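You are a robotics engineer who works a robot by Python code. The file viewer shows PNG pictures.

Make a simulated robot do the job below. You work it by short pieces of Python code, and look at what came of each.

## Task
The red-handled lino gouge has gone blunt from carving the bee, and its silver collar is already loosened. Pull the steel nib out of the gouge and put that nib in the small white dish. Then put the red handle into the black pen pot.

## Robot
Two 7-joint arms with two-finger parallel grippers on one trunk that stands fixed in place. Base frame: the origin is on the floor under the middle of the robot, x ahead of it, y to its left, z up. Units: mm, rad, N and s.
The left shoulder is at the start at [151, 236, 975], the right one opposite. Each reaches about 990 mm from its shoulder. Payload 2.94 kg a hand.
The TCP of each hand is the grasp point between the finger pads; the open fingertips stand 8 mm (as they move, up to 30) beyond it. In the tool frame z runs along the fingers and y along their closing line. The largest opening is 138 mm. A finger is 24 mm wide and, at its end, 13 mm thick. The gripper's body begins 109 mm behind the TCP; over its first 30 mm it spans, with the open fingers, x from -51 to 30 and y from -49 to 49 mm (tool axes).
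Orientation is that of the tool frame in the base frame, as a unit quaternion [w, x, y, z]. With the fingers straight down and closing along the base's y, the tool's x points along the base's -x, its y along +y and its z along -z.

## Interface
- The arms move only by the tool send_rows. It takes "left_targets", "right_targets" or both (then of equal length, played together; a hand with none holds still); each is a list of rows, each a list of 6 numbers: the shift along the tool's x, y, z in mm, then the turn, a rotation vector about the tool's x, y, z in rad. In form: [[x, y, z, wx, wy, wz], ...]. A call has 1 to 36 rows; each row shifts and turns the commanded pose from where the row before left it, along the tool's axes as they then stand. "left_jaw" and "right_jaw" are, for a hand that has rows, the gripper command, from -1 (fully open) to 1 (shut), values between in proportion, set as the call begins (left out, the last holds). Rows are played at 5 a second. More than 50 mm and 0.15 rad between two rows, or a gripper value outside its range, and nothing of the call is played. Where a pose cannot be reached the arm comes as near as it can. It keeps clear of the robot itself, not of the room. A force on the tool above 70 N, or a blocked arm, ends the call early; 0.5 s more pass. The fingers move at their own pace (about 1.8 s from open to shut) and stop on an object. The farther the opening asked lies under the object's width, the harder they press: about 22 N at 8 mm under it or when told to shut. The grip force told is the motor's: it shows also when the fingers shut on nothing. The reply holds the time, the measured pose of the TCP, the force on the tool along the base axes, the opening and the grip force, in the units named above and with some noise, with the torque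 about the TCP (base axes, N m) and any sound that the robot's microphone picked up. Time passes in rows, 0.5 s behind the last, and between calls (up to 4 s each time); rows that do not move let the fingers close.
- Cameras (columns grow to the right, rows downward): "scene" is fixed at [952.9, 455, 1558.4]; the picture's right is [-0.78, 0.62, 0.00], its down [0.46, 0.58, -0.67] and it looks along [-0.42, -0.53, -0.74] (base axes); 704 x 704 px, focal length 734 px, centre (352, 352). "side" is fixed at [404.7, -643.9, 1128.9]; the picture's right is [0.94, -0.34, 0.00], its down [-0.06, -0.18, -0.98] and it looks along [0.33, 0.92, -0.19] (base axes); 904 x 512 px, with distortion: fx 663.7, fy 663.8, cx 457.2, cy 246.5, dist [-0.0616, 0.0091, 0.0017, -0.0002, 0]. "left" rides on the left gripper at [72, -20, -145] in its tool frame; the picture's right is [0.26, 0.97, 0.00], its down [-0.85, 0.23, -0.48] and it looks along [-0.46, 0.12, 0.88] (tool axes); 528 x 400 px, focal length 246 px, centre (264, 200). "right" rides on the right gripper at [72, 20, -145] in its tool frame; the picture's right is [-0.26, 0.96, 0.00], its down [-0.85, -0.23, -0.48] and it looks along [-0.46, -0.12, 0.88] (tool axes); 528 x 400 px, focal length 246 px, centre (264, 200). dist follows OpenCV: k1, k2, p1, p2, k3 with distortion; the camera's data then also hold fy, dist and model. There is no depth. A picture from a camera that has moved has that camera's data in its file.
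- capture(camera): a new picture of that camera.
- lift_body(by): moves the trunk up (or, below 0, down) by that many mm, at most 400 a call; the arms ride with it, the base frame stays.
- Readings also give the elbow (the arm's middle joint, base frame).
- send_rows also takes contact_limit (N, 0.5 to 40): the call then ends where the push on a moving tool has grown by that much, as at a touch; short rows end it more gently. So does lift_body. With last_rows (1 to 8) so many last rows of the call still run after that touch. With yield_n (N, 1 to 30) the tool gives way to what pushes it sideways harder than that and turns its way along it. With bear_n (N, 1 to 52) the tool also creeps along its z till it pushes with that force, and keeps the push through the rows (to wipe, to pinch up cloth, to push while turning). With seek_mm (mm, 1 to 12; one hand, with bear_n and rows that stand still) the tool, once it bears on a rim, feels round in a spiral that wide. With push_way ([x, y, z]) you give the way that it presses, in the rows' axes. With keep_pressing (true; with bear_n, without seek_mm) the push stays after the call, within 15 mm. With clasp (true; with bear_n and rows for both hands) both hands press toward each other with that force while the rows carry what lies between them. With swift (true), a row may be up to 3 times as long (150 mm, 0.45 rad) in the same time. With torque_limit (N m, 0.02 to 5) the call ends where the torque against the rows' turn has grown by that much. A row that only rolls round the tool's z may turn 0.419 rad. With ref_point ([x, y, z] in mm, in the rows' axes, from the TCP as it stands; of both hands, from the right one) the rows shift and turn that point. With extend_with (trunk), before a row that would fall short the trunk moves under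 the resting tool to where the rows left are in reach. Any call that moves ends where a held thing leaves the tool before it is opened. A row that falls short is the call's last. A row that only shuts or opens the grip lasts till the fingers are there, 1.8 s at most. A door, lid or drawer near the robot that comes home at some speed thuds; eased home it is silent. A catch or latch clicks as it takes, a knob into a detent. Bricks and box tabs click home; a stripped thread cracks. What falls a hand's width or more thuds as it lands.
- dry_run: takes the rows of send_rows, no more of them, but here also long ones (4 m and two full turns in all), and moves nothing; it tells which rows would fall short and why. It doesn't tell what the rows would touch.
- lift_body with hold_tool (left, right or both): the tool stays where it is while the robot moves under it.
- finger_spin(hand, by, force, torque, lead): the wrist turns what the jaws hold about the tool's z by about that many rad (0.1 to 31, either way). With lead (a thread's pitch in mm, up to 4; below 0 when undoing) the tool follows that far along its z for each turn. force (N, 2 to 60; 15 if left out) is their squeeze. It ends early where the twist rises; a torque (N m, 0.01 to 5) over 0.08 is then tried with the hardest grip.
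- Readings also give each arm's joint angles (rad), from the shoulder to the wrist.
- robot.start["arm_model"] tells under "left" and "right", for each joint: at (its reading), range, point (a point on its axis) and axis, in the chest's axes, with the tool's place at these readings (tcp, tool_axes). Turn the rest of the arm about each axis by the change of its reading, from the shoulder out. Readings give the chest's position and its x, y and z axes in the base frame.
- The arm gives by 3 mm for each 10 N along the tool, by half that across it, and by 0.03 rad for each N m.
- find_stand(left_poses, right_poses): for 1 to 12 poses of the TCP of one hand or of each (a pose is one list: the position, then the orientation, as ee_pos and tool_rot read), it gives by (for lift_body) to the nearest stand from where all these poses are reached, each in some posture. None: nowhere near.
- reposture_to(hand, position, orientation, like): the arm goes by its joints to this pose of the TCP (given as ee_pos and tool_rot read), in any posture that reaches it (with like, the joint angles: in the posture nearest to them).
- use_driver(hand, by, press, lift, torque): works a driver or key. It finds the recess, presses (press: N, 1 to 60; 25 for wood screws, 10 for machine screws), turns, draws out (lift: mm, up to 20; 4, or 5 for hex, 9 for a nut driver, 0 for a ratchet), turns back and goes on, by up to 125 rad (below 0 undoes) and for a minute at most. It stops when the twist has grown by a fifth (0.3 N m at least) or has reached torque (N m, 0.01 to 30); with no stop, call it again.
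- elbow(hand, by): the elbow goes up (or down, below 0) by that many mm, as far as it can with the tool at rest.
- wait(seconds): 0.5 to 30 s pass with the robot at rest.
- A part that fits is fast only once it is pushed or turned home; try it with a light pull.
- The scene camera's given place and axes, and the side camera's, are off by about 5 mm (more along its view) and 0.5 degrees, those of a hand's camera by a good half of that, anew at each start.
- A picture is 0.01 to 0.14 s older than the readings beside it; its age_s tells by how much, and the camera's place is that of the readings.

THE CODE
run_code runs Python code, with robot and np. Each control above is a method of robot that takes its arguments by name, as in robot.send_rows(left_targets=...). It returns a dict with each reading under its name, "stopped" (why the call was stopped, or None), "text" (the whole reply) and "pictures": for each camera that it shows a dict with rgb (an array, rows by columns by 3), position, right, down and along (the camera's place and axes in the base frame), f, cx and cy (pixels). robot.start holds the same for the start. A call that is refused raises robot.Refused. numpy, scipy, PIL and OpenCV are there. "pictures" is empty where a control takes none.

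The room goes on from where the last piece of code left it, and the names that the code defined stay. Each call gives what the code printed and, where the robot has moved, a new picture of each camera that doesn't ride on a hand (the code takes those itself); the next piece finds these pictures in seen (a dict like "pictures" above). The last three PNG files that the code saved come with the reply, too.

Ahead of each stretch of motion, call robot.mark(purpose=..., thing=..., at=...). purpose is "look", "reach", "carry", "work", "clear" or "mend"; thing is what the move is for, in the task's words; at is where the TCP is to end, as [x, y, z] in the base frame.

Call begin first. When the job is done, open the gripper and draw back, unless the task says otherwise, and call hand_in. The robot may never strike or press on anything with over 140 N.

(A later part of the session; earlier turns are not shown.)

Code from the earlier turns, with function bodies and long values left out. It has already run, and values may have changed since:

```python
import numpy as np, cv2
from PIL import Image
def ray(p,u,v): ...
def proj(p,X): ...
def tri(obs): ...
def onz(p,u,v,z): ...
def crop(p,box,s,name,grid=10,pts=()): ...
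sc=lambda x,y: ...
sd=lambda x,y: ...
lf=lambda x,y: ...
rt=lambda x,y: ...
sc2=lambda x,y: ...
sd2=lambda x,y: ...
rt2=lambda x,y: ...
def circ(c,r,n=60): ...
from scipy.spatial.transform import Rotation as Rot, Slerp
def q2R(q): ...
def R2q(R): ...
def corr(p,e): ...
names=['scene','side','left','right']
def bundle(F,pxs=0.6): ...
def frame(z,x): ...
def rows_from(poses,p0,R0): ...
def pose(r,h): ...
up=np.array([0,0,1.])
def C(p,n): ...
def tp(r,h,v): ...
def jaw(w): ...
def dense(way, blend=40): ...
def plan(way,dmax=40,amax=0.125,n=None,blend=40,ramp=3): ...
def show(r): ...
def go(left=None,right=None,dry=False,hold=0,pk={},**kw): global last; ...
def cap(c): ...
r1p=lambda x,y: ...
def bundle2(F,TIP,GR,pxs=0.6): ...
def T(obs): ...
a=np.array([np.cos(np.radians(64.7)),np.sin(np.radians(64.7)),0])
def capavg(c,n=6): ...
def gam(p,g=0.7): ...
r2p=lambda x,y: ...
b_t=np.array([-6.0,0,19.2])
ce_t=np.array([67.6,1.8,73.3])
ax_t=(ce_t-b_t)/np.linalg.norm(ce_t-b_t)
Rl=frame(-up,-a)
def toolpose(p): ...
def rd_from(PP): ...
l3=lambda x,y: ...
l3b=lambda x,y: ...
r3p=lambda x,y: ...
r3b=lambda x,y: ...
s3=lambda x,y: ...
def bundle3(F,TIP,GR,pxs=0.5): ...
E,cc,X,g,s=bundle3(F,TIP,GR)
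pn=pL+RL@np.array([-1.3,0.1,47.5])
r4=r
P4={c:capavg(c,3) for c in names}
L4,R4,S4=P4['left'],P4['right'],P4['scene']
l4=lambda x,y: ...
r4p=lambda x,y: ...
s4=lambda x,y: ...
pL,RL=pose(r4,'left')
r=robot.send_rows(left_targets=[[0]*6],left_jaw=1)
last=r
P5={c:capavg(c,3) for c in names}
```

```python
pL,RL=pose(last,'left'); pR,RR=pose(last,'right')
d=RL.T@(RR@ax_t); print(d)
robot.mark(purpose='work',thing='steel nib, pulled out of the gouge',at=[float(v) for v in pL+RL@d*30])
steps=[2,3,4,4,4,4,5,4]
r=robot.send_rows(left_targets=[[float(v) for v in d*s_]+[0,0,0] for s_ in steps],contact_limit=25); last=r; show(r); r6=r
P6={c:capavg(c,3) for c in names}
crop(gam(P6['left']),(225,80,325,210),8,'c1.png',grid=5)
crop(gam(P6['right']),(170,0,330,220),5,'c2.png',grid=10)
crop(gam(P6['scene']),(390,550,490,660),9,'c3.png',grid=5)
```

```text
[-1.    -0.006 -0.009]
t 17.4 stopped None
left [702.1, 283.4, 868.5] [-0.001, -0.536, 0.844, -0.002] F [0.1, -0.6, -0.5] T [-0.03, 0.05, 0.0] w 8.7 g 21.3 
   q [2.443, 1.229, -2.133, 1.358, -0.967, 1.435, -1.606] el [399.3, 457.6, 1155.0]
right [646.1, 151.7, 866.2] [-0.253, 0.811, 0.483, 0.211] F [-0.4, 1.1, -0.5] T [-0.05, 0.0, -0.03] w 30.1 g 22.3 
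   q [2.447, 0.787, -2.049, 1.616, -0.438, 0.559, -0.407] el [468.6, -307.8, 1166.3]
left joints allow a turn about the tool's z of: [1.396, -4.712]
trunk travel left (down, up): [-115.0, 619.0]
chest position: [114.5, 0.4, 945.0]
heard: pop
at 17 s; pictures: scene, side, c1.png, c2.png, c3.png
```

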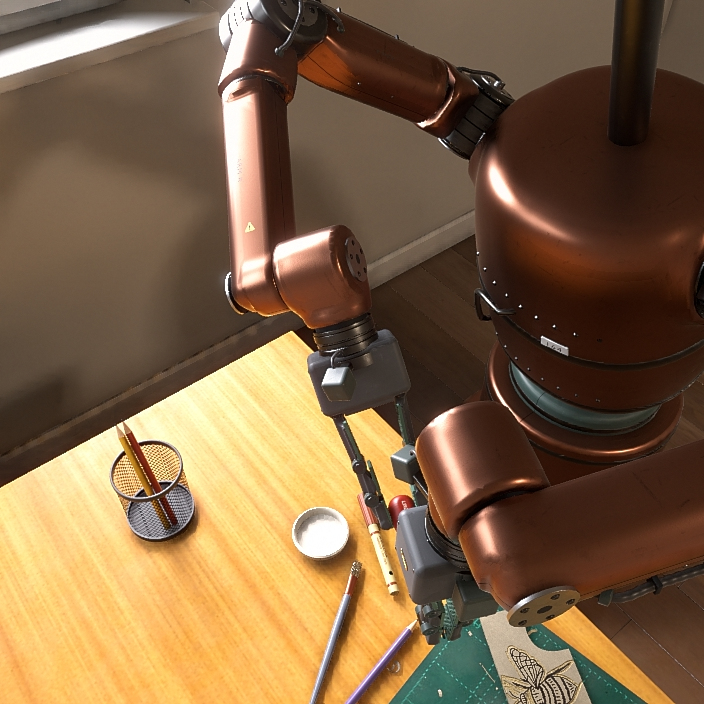

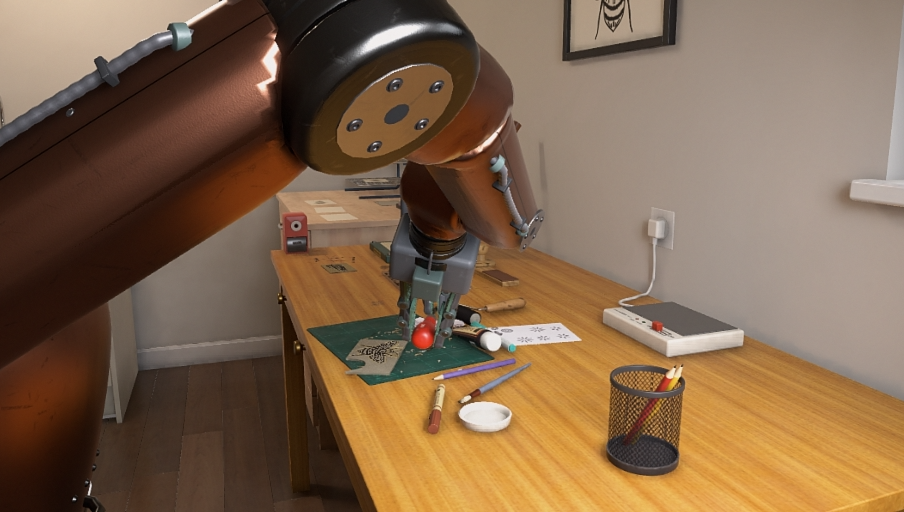

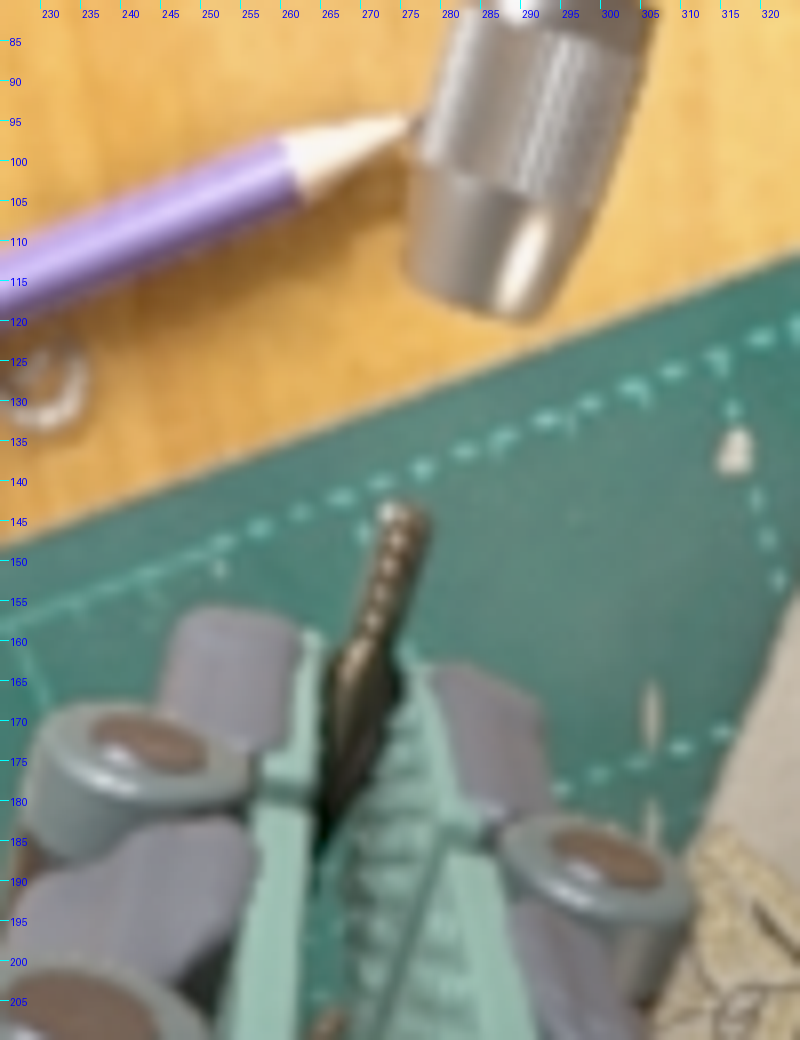

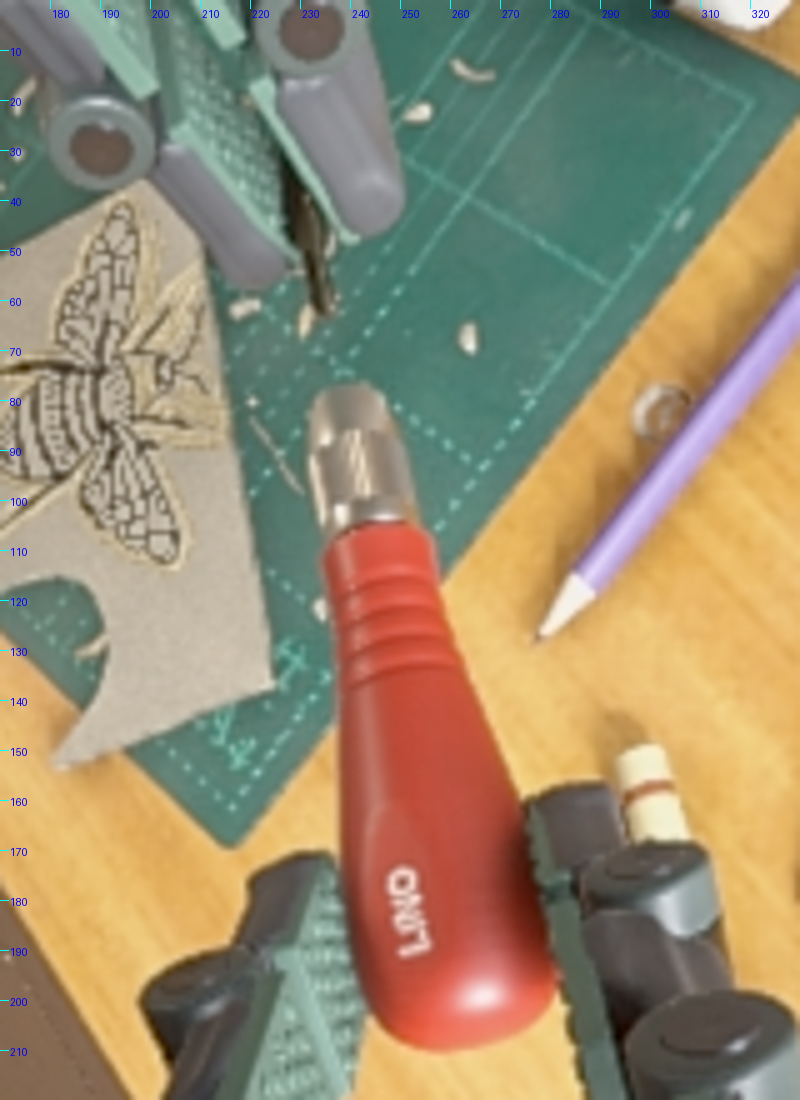

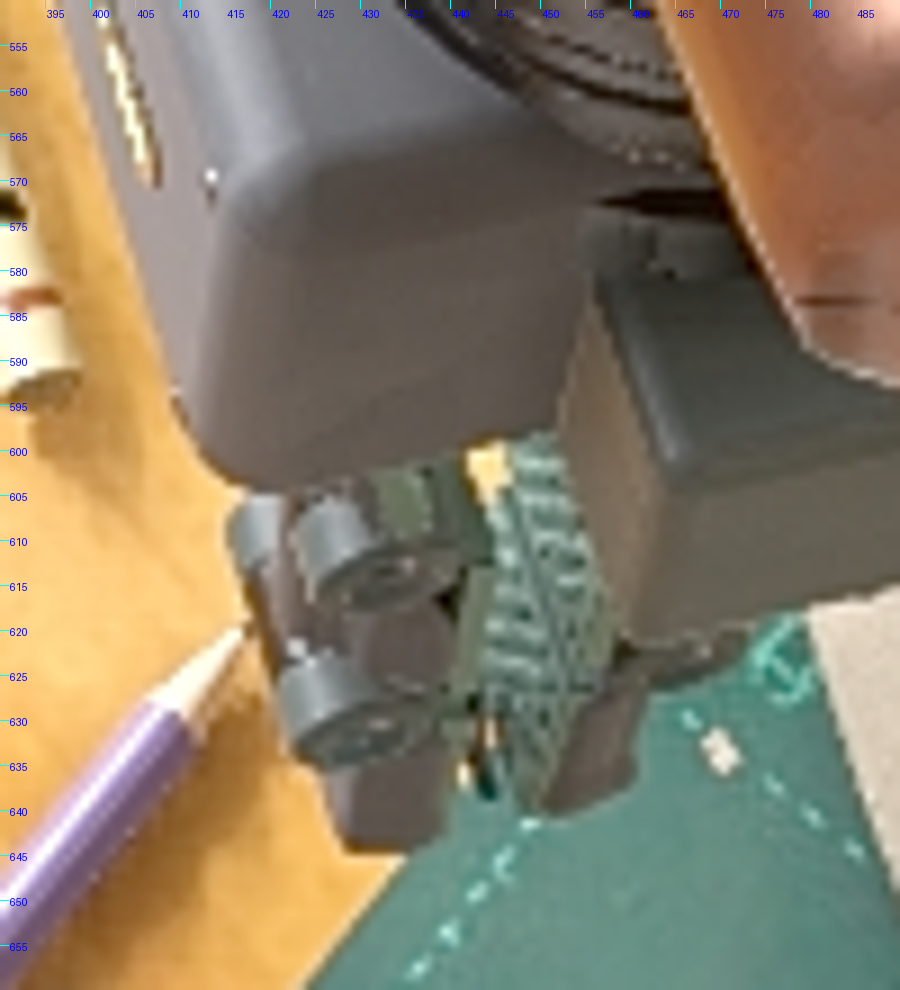

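```python
from scipy.optimize import differential_evolution
potc=np.array([840.5,-60.5]); rimz=847.; floorz=753.
pens=[(X['redbot'],X['redtip']),(X['yelbot'],X['yeltip'])]
ss=np.array([0,10,20,30,40,50,62,72,82,89.]); rs=np.array([16.3,15.8,14.5,12.5,10.6,9.8,9.8,8,8,6.])
def segd(Q,A,Bp):
    v=Bp-A; t=np.clip((Q-A)@v/(v@v),0,1); return np.linalg.norm(Q-A-t[:,None]*v,axis=1)
def fingerpts(half):
    o=[]
    for sy in(1,-1):
        for z in np.arange(-50,29,3.):
            kn=abs(z+8)<8 or abs(z+48)<8
            for x in ((-14,0,14) if kn else (-12,0,12)):
                for y in (15,half,half+7,half+(20 if kn else 14)): o.append([x,sy*y,z+.5])
    return np.array(o)
FP=fingerpts(20)
def potpose(v):
    bx,by,cx,cy,yaw,drop=v
    dz=np.sqrt(91.4**2-(bx-cx)**2-(by-cy)**2)
    c=np.array([potc[0]+cx,potc[1]+cy,floorz+drop]); b=np.array([potc[0]+bx,potc[1]+by,c[2]+dz])
    Rw=frame(c-b,[-np.cos(yaw),-np.sin(yaw),0])@frame(ax_t,[1,0,0]).T
    return b-Rw@b_t,Rw,b,c
def clear(v):
    p,Rw,b,c=potpose(v); u=(c-b)/91.4
    H=b+ss[:,None]*u
    c1=min((segd(H,*pe)-rs-3.8).min() for pe in pens)
    rad=np.linalg.norm(H[:,:2]-potc,axis=1)
    c2=(np.hypot(37.5-rad,np.maximum(0,H[:,2]-rimz))*np.sign(37.5-rad)-rs).min()
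    Q=p+FP@Rw.T; rad=np.linalg.norm(Q[:,:2]-potc,axis=1)
    c3=np.where(Q[:,2]>rimz,np.hypot(np.maximum(0,37.5-rad),Q[:,2]-rimz),37.5-rad).min()
    c4=min((segd(Q,*pe)-3.8).min() for pe in pens)
    return np.array([c1,c2,c3,c4])
for drop in(10,15,20,25,28):
    o=differential_evolution(lambda v:-clear([*v,drop]).min(),[(-25,25),(-25,25),(-30,30),(-30,30),(0.0,0.7)],seed=1,maxiter=80,popsize=12,tol=1e-3)
    p,Rw,b,c=potpose([*o.x,drop]); print(drop,o.x.round(2),clear([*o.x,drop]).round(1),Rw[:,2])
```

```text
10 [12.38  7.   17.36  6.02  0.5 ] [-1.2  7.1 -1.2 -1.2] [ 0.752  0.354 -0.556]
15 [15.6   7.45 23.82  8.59  0.42] [ 5.3  3.7  0.  -0.2] [ 0.797  0.309 -0.519]
20 [ 7.11 10.38 -5.14 30.    0.29] [3.4 1.3 1.2 1.2] [ 0.696  0.337 -0.634]
25 [ -6.98  10.33 -21.67  15.27   0.52] [4.5 4.5 4.5 4.5] [ 0.61   0.411 -0.678]
28 [ 3.53  9.73  0.67 25.7   0.28] [5.4 5.4 8.4 5.5] [ 0.764  0.295 -0.574]
at 17 s; pictures: none, as the robot has not moved
```

```python
v=[-9,12,-20,14,0.42,27.5]; print(clear(v))
pp,Rp,b,c=potpose(v); u=(c-b)/91.4
ppre=pp-u*105; print(pp,ppre,Rp[:,2])
pL,RL=pose(last,'left'); pR,RR=pose(last,'right')
dishc=X['dish'].copy()
pd=np.r_[dishc[:2],0]+a*4.5; pd[2]=815
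rw=[(pR+[15,-70,45],Slerp([0,1],Rot.from_matrix([RR,Rp]))(0.15).as_matrix()),(ppre,Rp)]
lw=[(np.array([703,200,868.]),Rl),(pd,Rl)]
go(right=rw,left=lw,dry=True)
def handpts(extra=()):
    o=[(x,y,z,12) for x in(0,) for y in(-25,25) for z in range(-100,21,20)]
    o+=[(x,y,z,20) for x in(-32,10) for y in(-35,0,35) for z in(-125,-160)]
    o+=[(72,20,-145,22),(72,-20,-145,22),(0,0,-200,40),(0,0,-250,60)]+list(extra)
    return np.array(o,float)
HR=handpts([(*(b_t+s_*ax_t),r_) for s_,r_ in zip(ss,rs)]); HL=handpts([(25,0,21,4)])
A_=plan([(pR,RR)]+rw); B_=plan([(pL,RL)]+lw,n=len(A_))
for (p1,R1_),(p2,R2_) in zip(A_,B_):
    Q1=p1+HR[:,:3]@R1_.T; Q2=p2+HL[:,:3]@R2_.T
    dd=np.linalg.norm(Q1[:,None]-Q2[None],axis=2)-HR[:,3][:,None]-HL[:,3][None]
    print(p1.round(),(p1+R1_@ce_t).round(),p2.round(),dd.min().round())
print(robot.dry_run(right_targets=rows_from(A_+[(pp,Rp),(pp-Rp[:,2]*80+up*40,Rp)],pR,RR),left_targets=rows_from(B_+[B_[-1]]*2,pL,RL))['text'])
```

```text
[3.628 6.127 5.679 7.169]
[814.809 -55.896 879.66 ] [827.446 -58.194 983.871] [ 0.671  0.314 -0.671]
25 every row is in reach
[647. 146. 870.] [684. 236. 851.] [702. 281. 868.] 15.0
[650. 134. 878.] [683. 226. 858.] [702. 276. 868.] 23.0
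[654. 116. 889.] [681. 209. 867.] [702. 268. 868.] 34.0
[660.  95. 902.] [681. 190. 876.] [702. 259. 868.] 48.0
[669.  81. 911.] [683. 175. 882.] [702. 249. 868.] 55.0
[675.  72. 916.] [683. 166. 882.] [703. 240. 868.] 55.0
[683.  64. 920.] [685. 156. 882.] [703. 231. 868.] 55.0
[691.  57. 924.] [688. 147. 881.] [703. 222. 867.] 56.0
[700.  49. 928.] [692. 136. 880.] [703. 213. 866.] 57.0
[709.  42. 932.] [697. 126. 879.] [703. 204. 864.] 57.0
[717.  34. 936.] [702. 114. 878.] [703. 195. 862.] 58.0
[726.  27. 940.] [708. 102. 876.] [704. 186. 860.] 59.0
[735.  20. 943.] [715.  90. 875.] [704. 178. 856.] 58.0
[744.  12. 947.] [723.  77. 874.] [704. 169. 853.] 58.0
[753.   5. 951.] [731.  64. 873.] [704. 161. 849.] 58.0
[761.  -3. 955.] [740.  50. 873.] [705. 153. 845.] 59.0
[770. -10. 959.] [750.  37. 873.] [705. 144. 841.] 62.0
[779. -17. 963.] [761.  23. 873.] [705. 136. 837.] 65.0
[788. -25. 967.] [773.   9. 874.] [705. 128. 833.] 68.0
[797. -32. 970.] [785.  -4. 875.] [706. 120. 829.] 69.0
[805. -40. 974.] [798. -17. 877.] [706. 111. 825.] 71.0
[814. -47. 978.] [812. -30. 880.] [706. 103. 821.] 74.0
[821. -53. 981.] [822. -40. 882.] [706.  97. 818.] 76.0
[825. -56. 983.] [830. -46. 884.] [706.  93. 816.] 78.0
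[827. -58. 984.] [833. -49. 885.] [706.  91. 815.] 78.0
every row is in reach
at 17 s; pictures: scene, side
```

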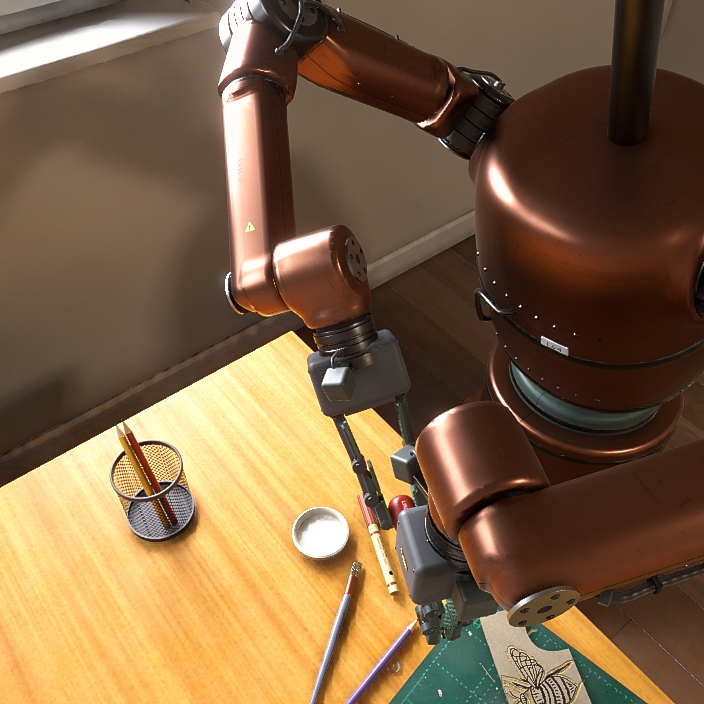

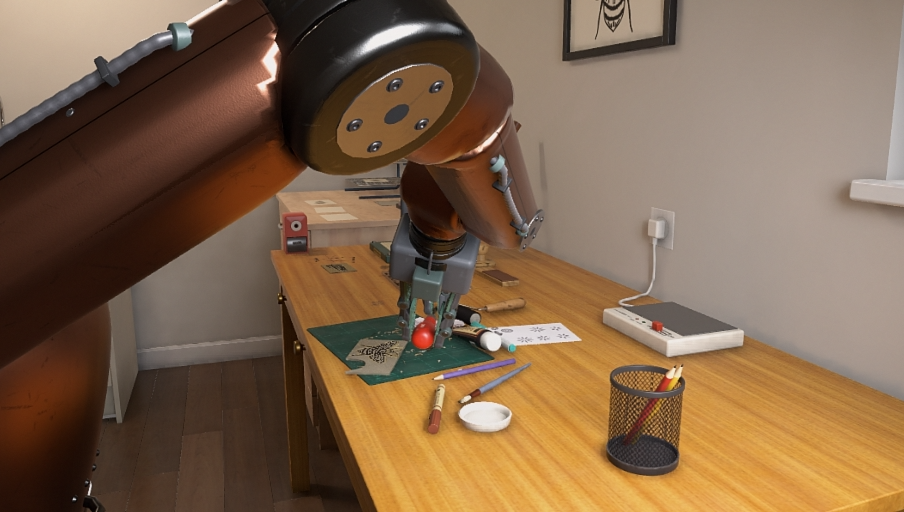

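```python
robot.mark(purpose='carry',thing='steel nib, to the small white dish',at=[float(pd[0]),float(pd[1]),783.])
r=go(right=rw,left=lw); r7=r
P7={c:capavg(c,3) for c in names}
pts=circ(X['dish'],34,30)+[tp(r,'left',[sx*12,sy*4.3,28.5]) for sx in(1,-1) for sy in (1,-1)]+circ([*potc,rimz],39,30)+[tp(r,'right',v) for v in(b_t,ce_t)]
crop(C(P7['left'],'left'),(200,85,340,225),7,'c1.png',pts=pts)
crop(C(P7['right'],'right'),(140,0,360,220),4,'c2.png',grid=20,pts=pts)
crop(C(P7['side'],'side'),(440,220,710,490),4,'c3.png',grid=20,pts=pts)
```

```text
rows 25
t 23.0 stopped None
left [707.4, 90.6, 814.5] [0.003, -0.537, 0.844, 0.002] F [-0.3, 0.0, -0.3] T [-0.01, -0.03, -0.01] w 8.7 g 22.1 
   q [2.377, 0.859, -2.07, 1.33, -0.899, 1.288, -1.314] el [473.8, 338.0, 1146.4]
right [827.2, -57.6, 986.1] [0.393, -0.171, 0.898, 0.099] F [-0.6, -0.3, -0.2] T [0.0, -0.01, 0.0] w 30.1 g 21.6 
   q [2.475, 1.063, -1.904, 1.447, -1.295, 0.744, -2.615] el [424.2, -397.7, 1178.3]
left joints allow a turn about the tool's z of: [1.745, -4.538]
right joints allow a turn about the tool's z of: [5.934, -0.349]
trunk travel left (down, up): [-115.0, 619.0]
chest position: [114.7, -0.3, 944.6]
left err [ 0.9 -0.3 -0.5] [-0.    -0.007 -0.004]
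right err [-0.2  0.6  2.2] [ 0.002  0.    -0.003]
at 23 s; pictures: scene, side, c1.png, c2.png, c3.png
```

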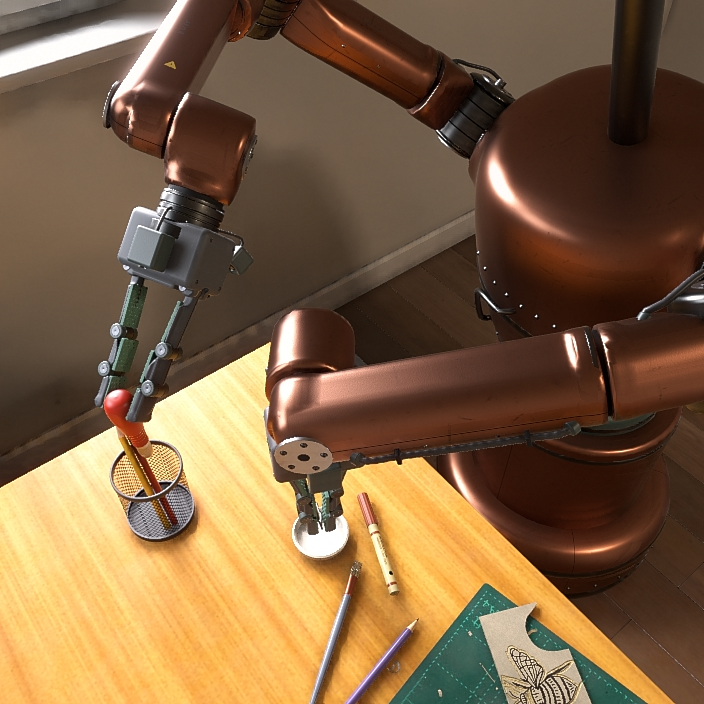

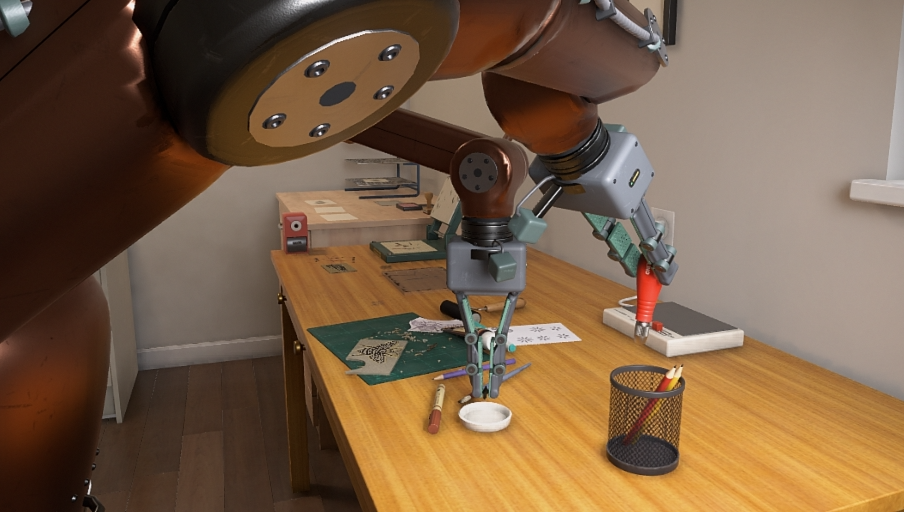

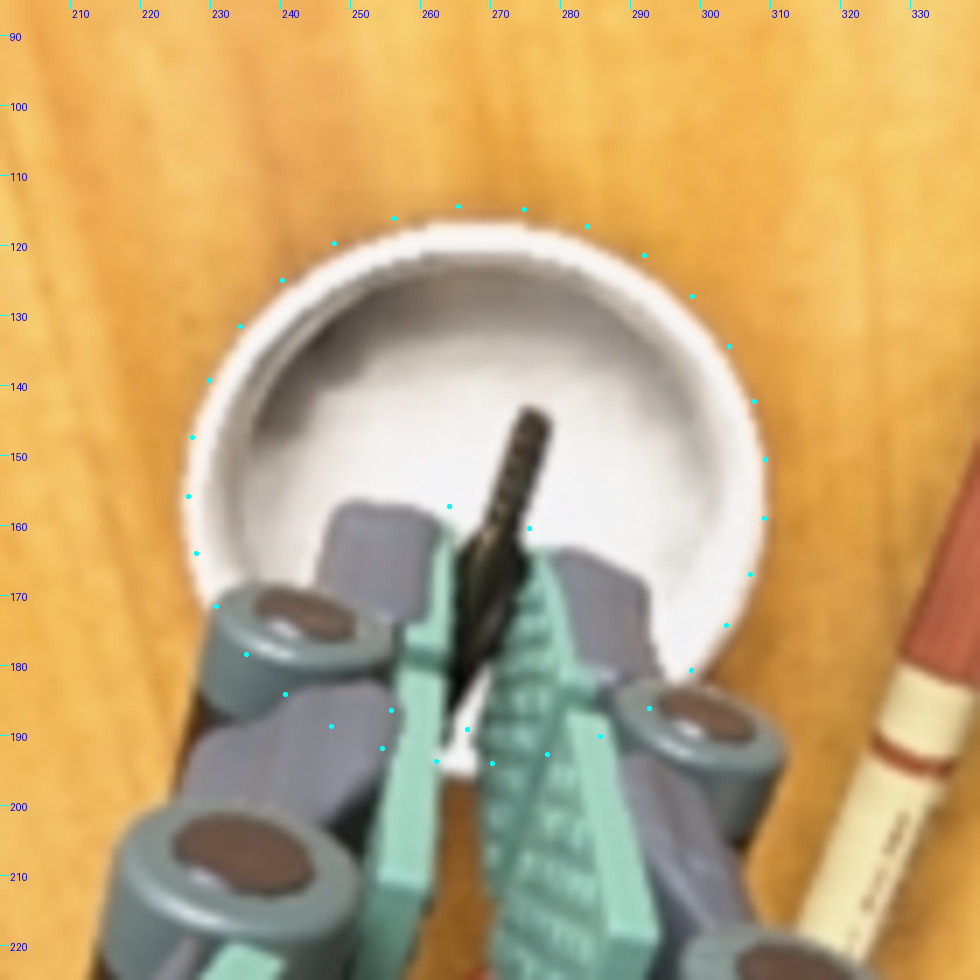

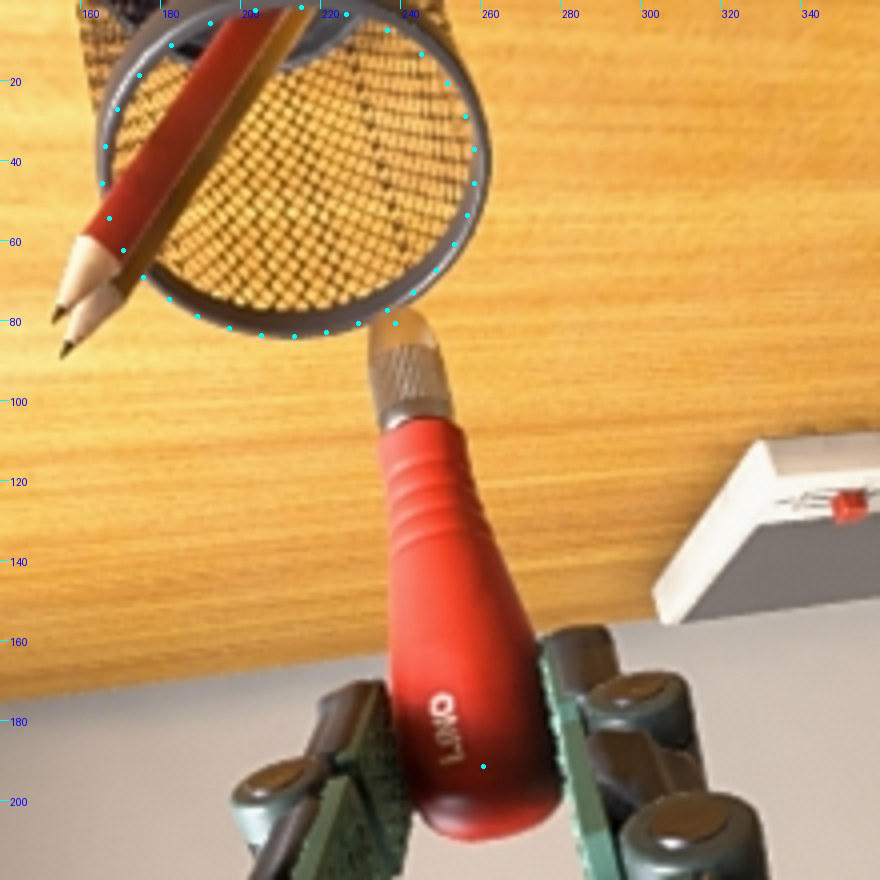

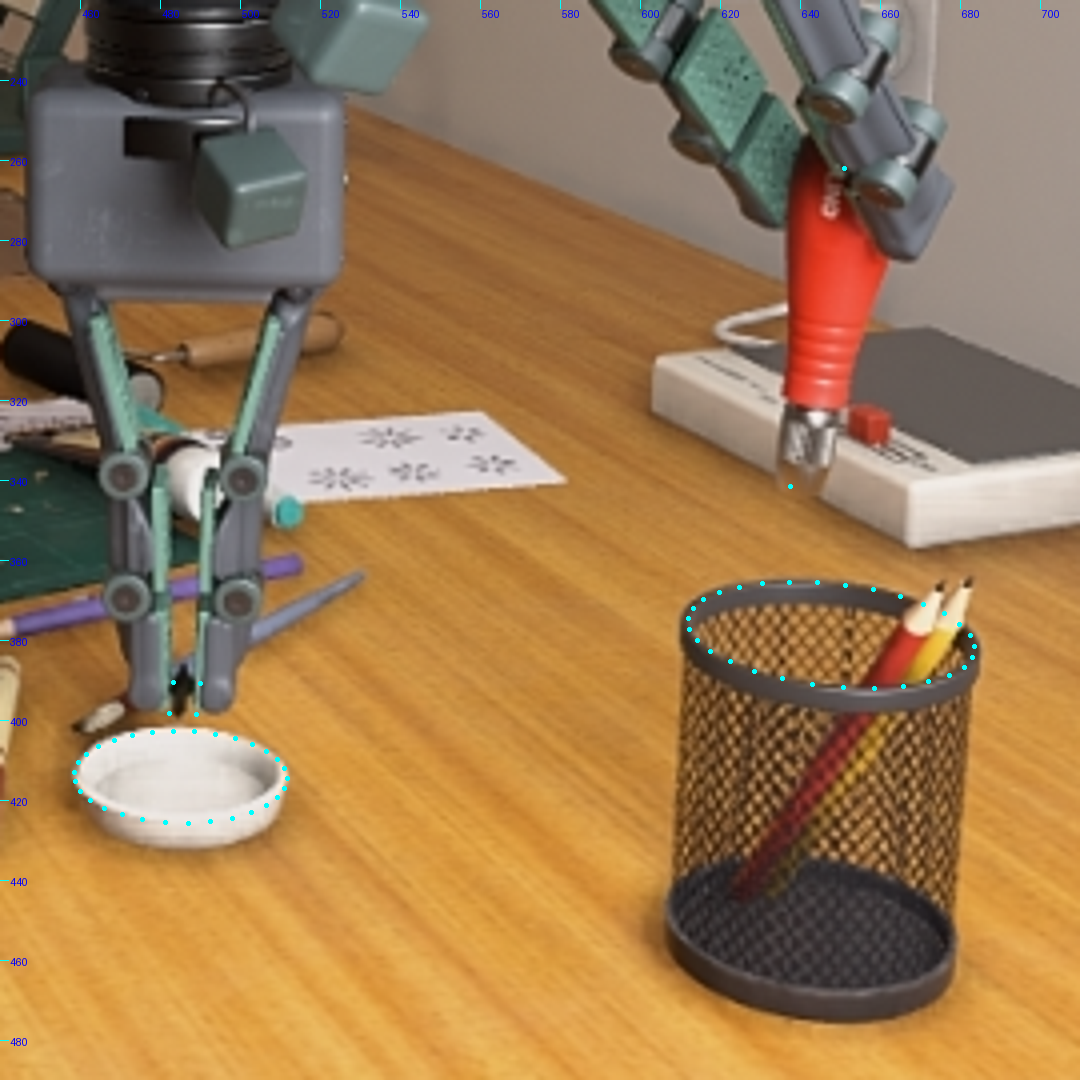

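```python
pd2=np.r_[dishc[:2],0]+a*3.8; pd2[2]=783.3
robot.mark(purpose='carry',thing='steel nib, into the small white dish',at=[float(v) for v in pd2])
r=go(left=[(pd2,Rl)],pk=dict(dmax=5,ramp=1),contact_limit=3); r8=r
P8={c:capavg(c,3) for c in ('left','side')}
crop(P8['left'],(200,100,340,240),6,'c1.png')
crop(P8['side'],(440,360,530,450),10,'c2.png')
```

```text
rows 8
t 25.0 stopped None
left [706.3, 93.0, 782.1] [-0.002, -0.533, 0.846, 0.0] F [0.6, -0.1, 0.6] T [0.03, 0.01, -0.02] w 8.7 g 22.0 
   q [2.347, 0.852, -2.093, 1.356, -0.902, 1.229, -1.316] el [478.8, 339.1, 1138.3]
right [826.6, -59.8, 986.3] [0.393, -0.17, 0.898, 0.099] F [0.2, 0.5, -0.8] T [0.02, -0.01, 0.0] w 30.1 g 22.0 
   q [2.48, 1.066, -1.904, 1.45, -1.295, 0.747, -2.613] el [422.4, -401.1, 1178.7]
left joints allow a turn about the tool's z of: [1.745, -4.538]
trunk travel left (down, up): [-115.0, 619.0]
chest position: [114.9, -0.4, 944.7]
left err [ 0.1  2.7 -1.2] [-0.002  0.003  0.005]
at 25 s; pictures: scene, side, c1.png, c2.png
```

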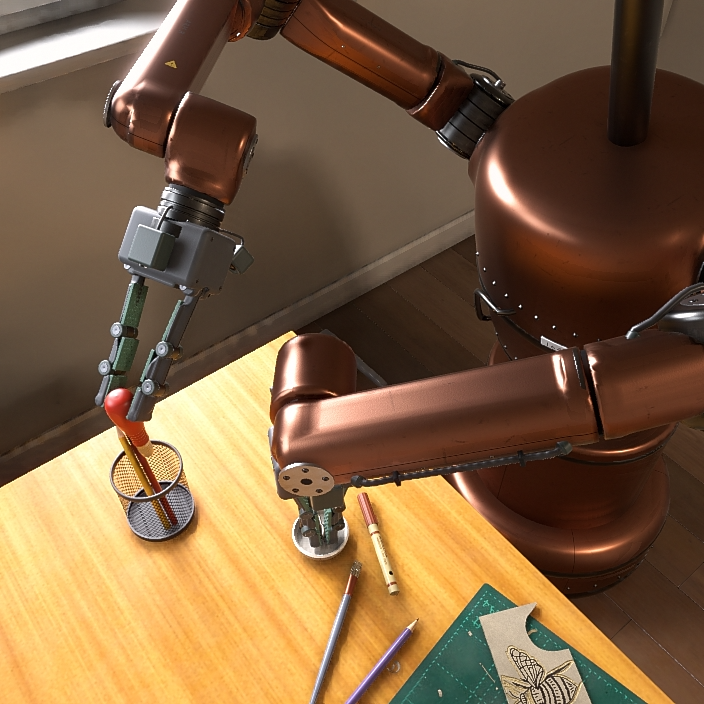

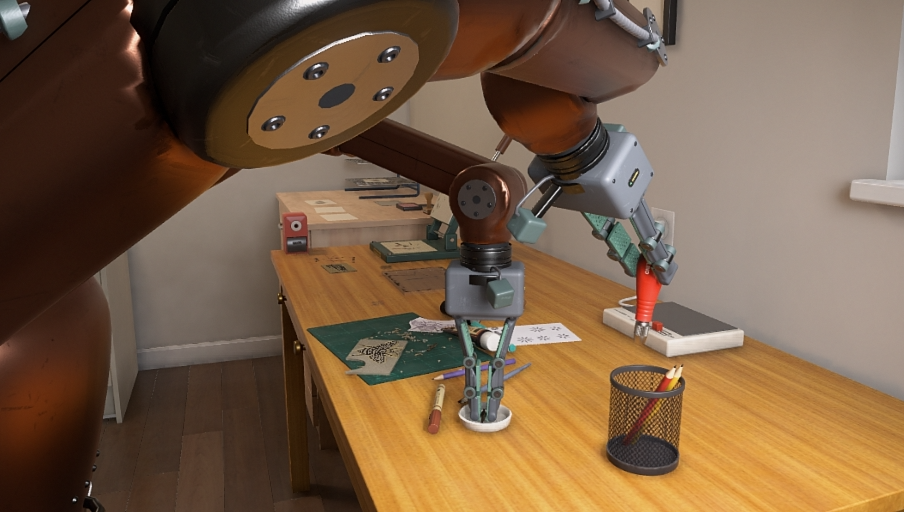

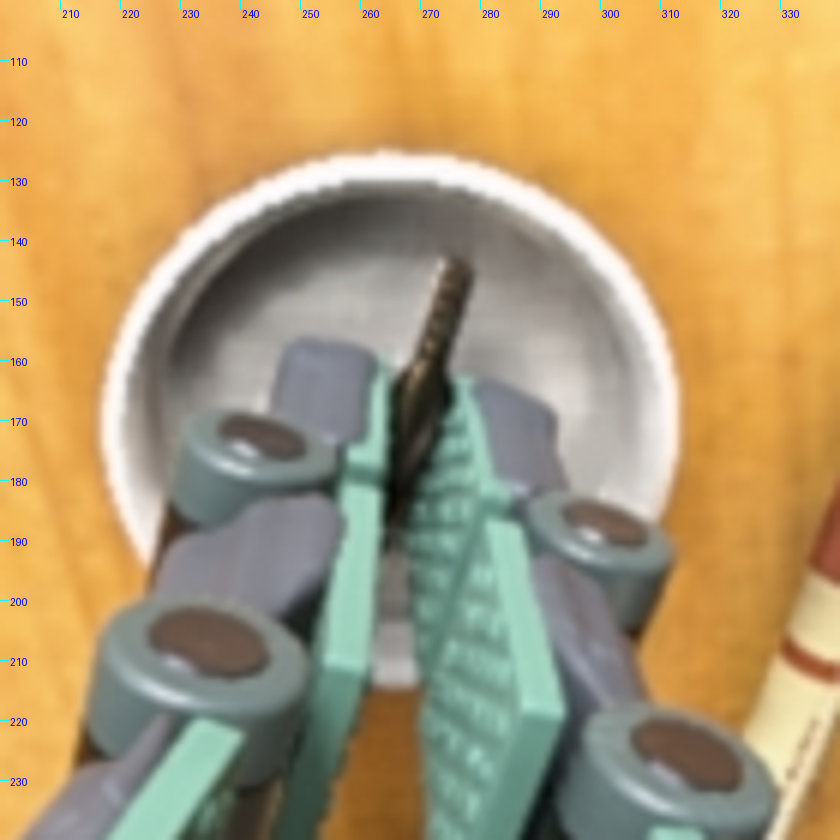

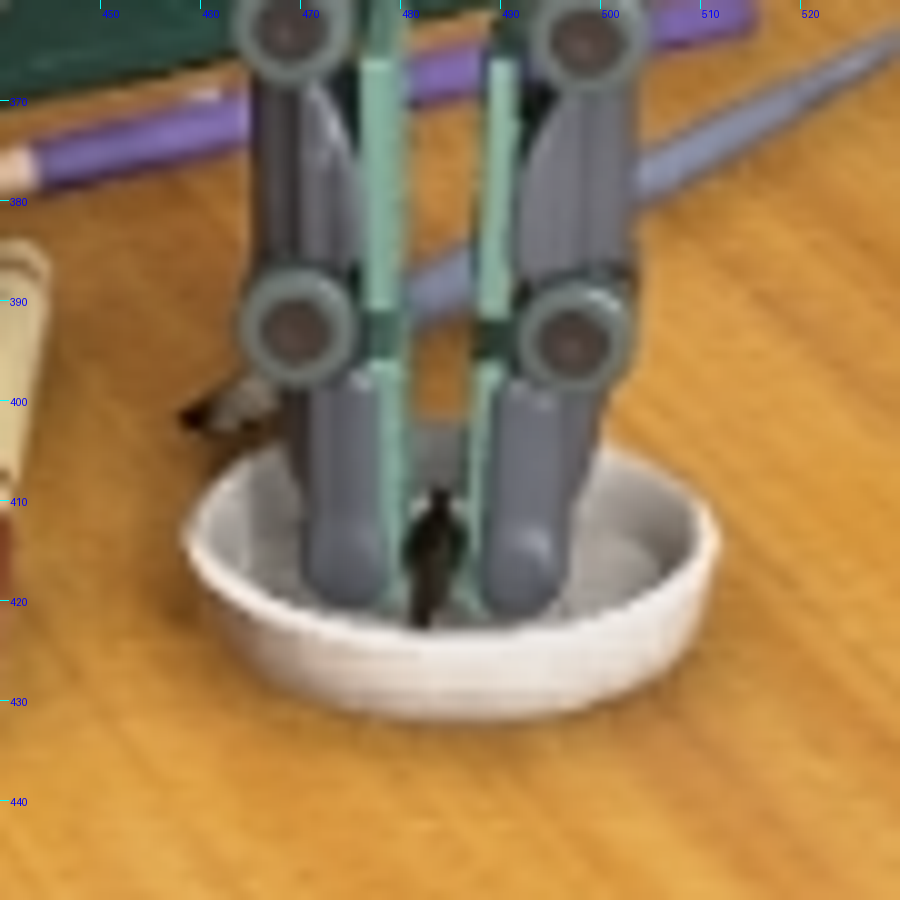

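```python
pL,RL=pose(last,'left')
pback=np.array([660,270,960.])
robot.mark(purpose='clear',thing='steel nib in the small white dish',at=[float(v) for v in pback])
r=robot.send_rows(left_targets=[[0]*6],left_jaw=jaw(15)); last=r; show(r)
crop(cap('left'),(200,100,340,240),6,'c1.png')
r=go(left=[(pL+up*70,RL),(pback,RL)],pk=dict(dmax=36),); r9=r
P9={c:capavg(c,3) for c in names}
crop(P9['scene'],(280,495,360,575),10,'c2.png')
pts=circ([*potc,rimz],39,30)+[tp(r,'right',v) for v in(b_t,ce_t)]+[b,c]
im1=crop(C(P9['scene'],'scene'),(85,370,215,550),5,None,grid=20,pts=pts)
im2=crop(C(P9['side'],'side'),(595,250,705,480),4,None,grid=20,pts=pts)
im=Image.new('RGB',(1090,920)); im.paste(im1,(0,0)); im.paste(im2,(650,0)); im.save('c3.png')
```

```text
t 25.5 stopped None
left [705.2, 91.0, 782.4] [-0.002, -0.533, 0.846, 0.0] F [-0.7, 0.6, 1.2] T [0.0, -0.01, -0.01] w 15.0 g 0.1 
   q [2.349, 0.853, -2.093, 1.356, -0.902, 1.229, -1.316] el [478.2, 337.4, 1137.8]
right [826.5, -59.7, 986.4] [0.393, -0.17, 0.898, 0.099] F [0.3, -0.4, -1.0] T [-0.03, 0.07, -0.04] w 30.1 g 21.9 
   q [2.48, 1.066, -1.904, 1.45, -1.295, 0.747, -2.613] el [422.4, -401.1, 1178.7]
left joints allow a turn about the tool's z of: [1.745, -4.538]
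trunk travel left (down, up): [-115.0, 619.0]
chest position: [114.8, -0.3, 944.7]
rows 11
t 28.3 stopped None
left [661.3, 273.2, 960.5] [-0.002, -0.533, 0.846, 0.0] F [-0.3, -0.7, -0.2] T [-0.02, 0.02, -0.01] w 15.0 g 0.1 
   q [2.571, 1.278, -2.049, 1.381, -0.969, 1.628, -1.55] el [372.7, 461.6, 1182.1]
right [826.5, -59.6, 986.5] [0.393, -0.17, 0.898, 0.099] F [-0.2, -0.1, -0.5] T [-0.02, 0.01, 0.01] w 30.1 g 21.8 
   q [2.478, 1.066, -1.904, 1.45, -1.297, 0.745, -2.613] el [425.0, -397.8, 1177.0]
left joints allow a turn about the tool's z of: [1.396, -4.712]
trunk travel left (down, up): [-115.0, 619.0]
chest position: [114.6, 0.6, 944.1]
left err [1.3 3.2 0.5] [0. 0. 0.]
at 28 s; pictures: scene, side, c1.png, c2.png, c3.png
```

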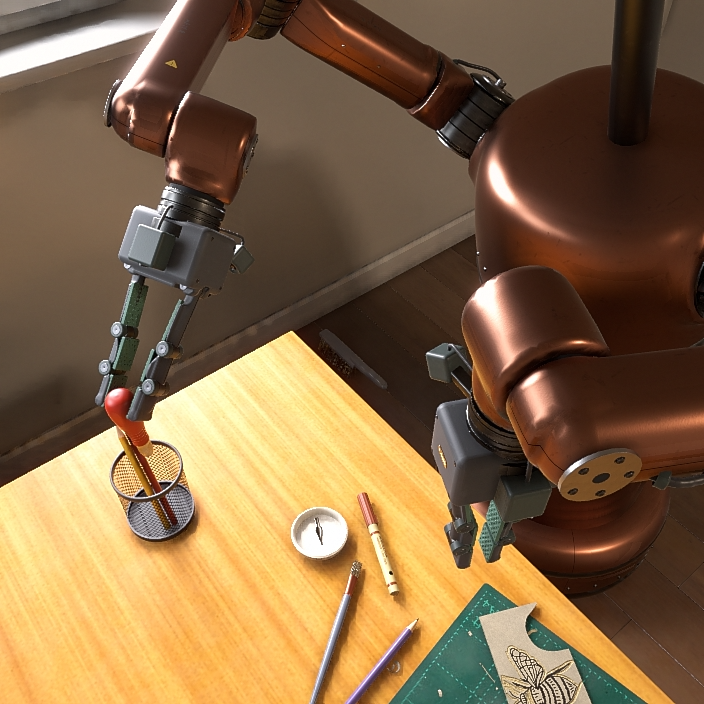

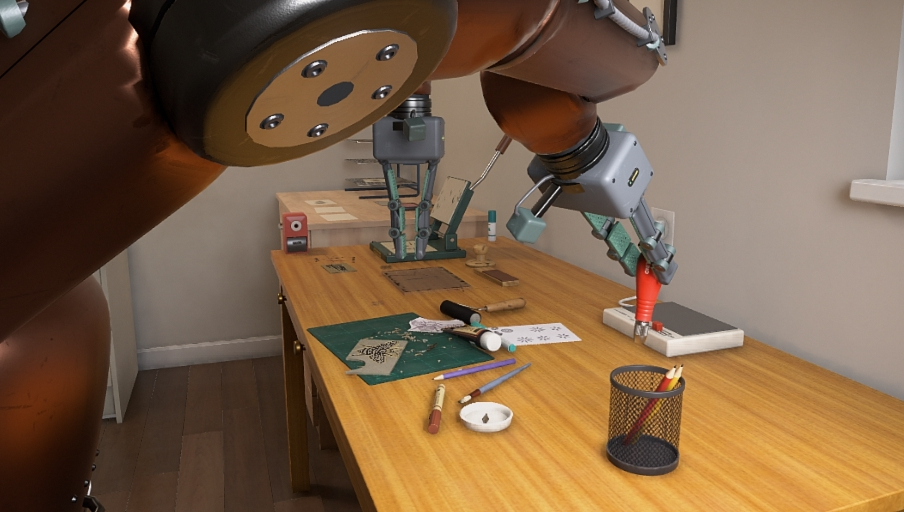

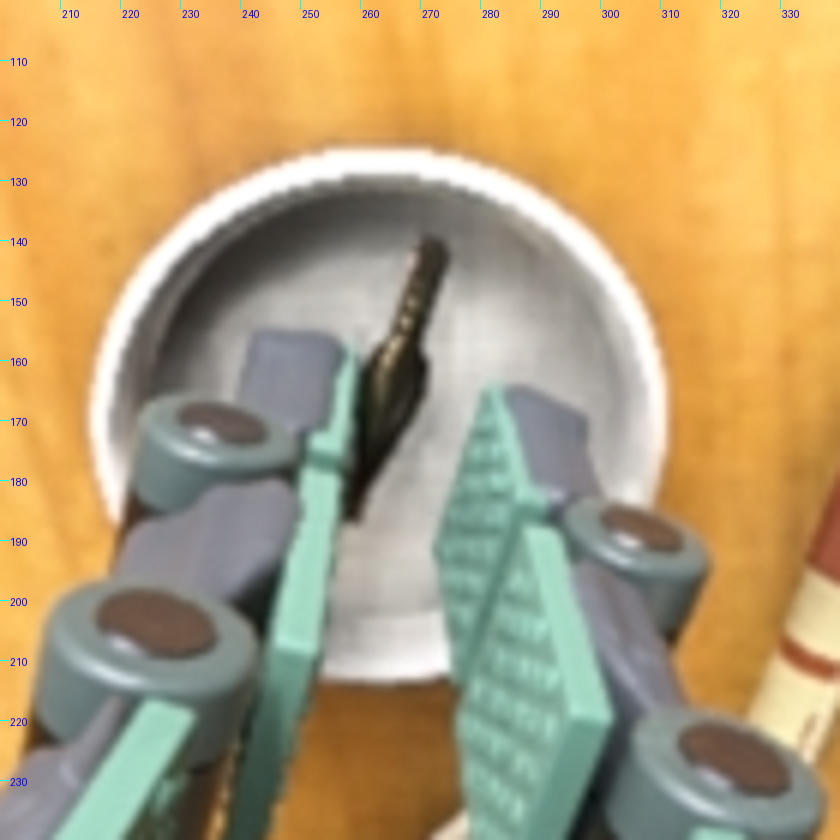

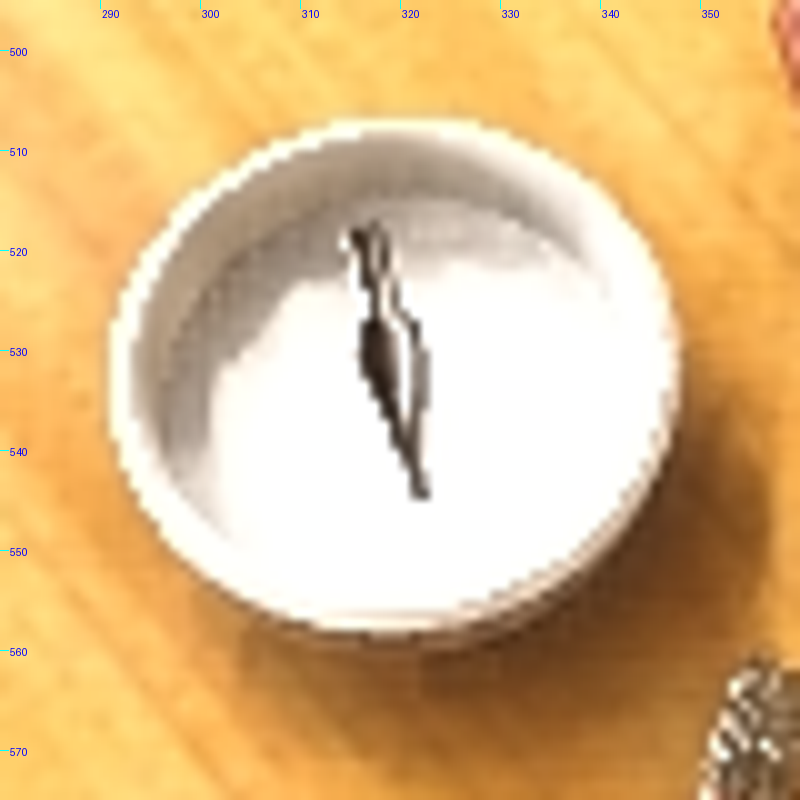

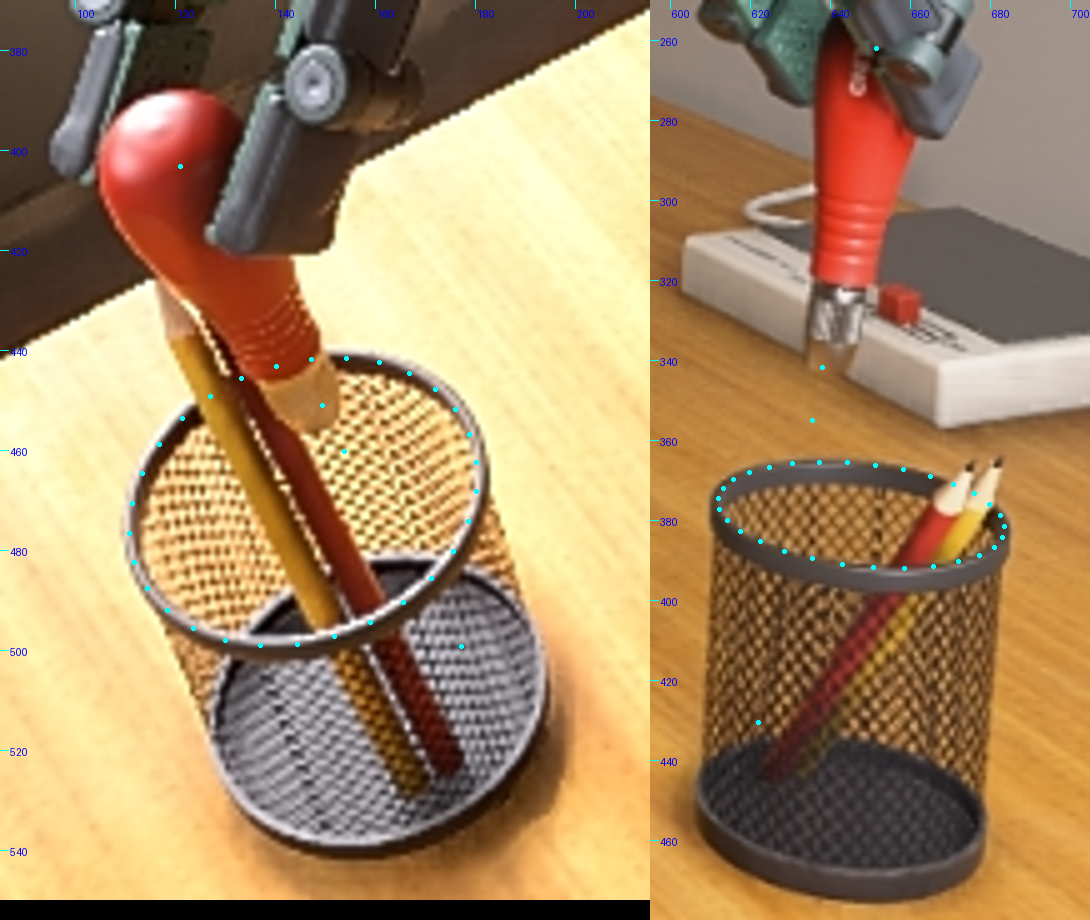

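```python
S9,D9,R9=P9['scene'],P9['side'],P9['right']
pR,RR=pose(last,'right')
ce9=T([(S9,85+311/5,370+408/5),(D9,595+(831-650)/4,250+370/4)]); b9=T([(S9,85+172/5,370+163/5),(D9,595+(872-650)/4,250+70/4)])
print(ce9,pR+RR@ce_t); print(b9,pR+RR@b_t)
off=(ce9[0]-(pR+RR@ce_t))*0.8; off[2]=0; print(off)
tgt=pp-off
robot.mark(purpose='carry',thing='red handle, into the black pen pot',at=[float(v) for v in tgt])
r=go(right=[(tgt-u*28,Rp)],pk=dict(dmax=22,ramp=2))
r=go(right=[(tgt,Rp)],pk=dict(dmax=5,ramp=1),contact_limit=2.5); r10=r
P10={c:capavg(c,3) for c in names}
crop(P10['right'],(150,40,370,260),4,'c1.png',grid=20)
im1=crop(P10['scene'],(95,400,215,560),5,None,grid=20)
im2=crop(P10['side'],(585,310,705,485),5,None,grid=20)
im=Image.new('RGB',(1200,875)); im.paste(im1,(0,0)); im.paste(im2,(600,0)); im.save('c3.png')
```

```text
(array([834.5, -51.8, 886.8]), [array([ 0.1, -0. ]), array([ 0.1, -0. ])]) [832.302 -50.488 887.358]
(array([841.7, -56.3, 973.5]), [array([2.3, 0.2]), array([ 2.1, -0.5])]) [843.21  -52.252 978.049]
[ 1.759 -1.05   0.   ]
rows 6
t 30.0 stopped None
left [661.1, 273.1, 960.7] [-0.002, -0.533, 0.846, 0.0] F [0.8, 0.0, -0.1] T [-0.02, 0.0, -0.02] w 15.0 g 0.1 
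   q [2.571, 1.276, -2.049, 1.381, -0.969, 1.628, -1.55] el [372.7, 461.6, 1182.1]
right [816.0, -52.6, 906.8] [0.393, -0.17, 0.898, 0.099] F [-0.2, -0.1, -0.7] T [0.0, -0.03, 0.01] w 30.1 g 21.8 
   q [2.443, 1.045, -1.99, 1.569, -1.459, 0.609, -2.416] el [436.2, -394.1, 1167.5]
right joints allow a turn about the tool's z of: [5.76, -0.524]
trunk travel left (down, up): [-115.0, 619.0]
chest position: [114.3, 0.6, 944.2]
right err [-0.4  2.9 -0.6] [ 0.003  0.    -0.001]
rows 7
t 31.8 stopped None
left [661.2, 273.1, 960.5] [-0.002, -0.533, 0.846, 0.0] F [-0.4, -0.4, -0.4] T [-0.02, 0.03, -0.03] w 15.0 g 0.0 
   q [2.571, 1.276, -2.049, 1.381, -0.969, 1.628, -1.55] el [369.7, 459.9, 1183.0]
right [814.4, -54.2, 880.8] [0.392, -0.172, 0.897, 0.105] F [-0.8, -1.0, 0.4] T [-0.03, -0.02, 0.02] w 30.1 g 21.8 
   q [2.414, 1.047, -2.002, 1.6, -1.52, 0.564, -2.36] el [439.4, -396.9, 1160.2]
right joints allow a turn about the tool's z of: [5.585, -0.524]
trunk travel left (down, up): [-115.0, 619.0]
chest position: [114.5, 0.6, 944.1]
right err [1.3 0.6 1.1] [-0.01 -0.   -0.  ]
at 32 s; pictures: scene, side, c1.png, c3.png
```

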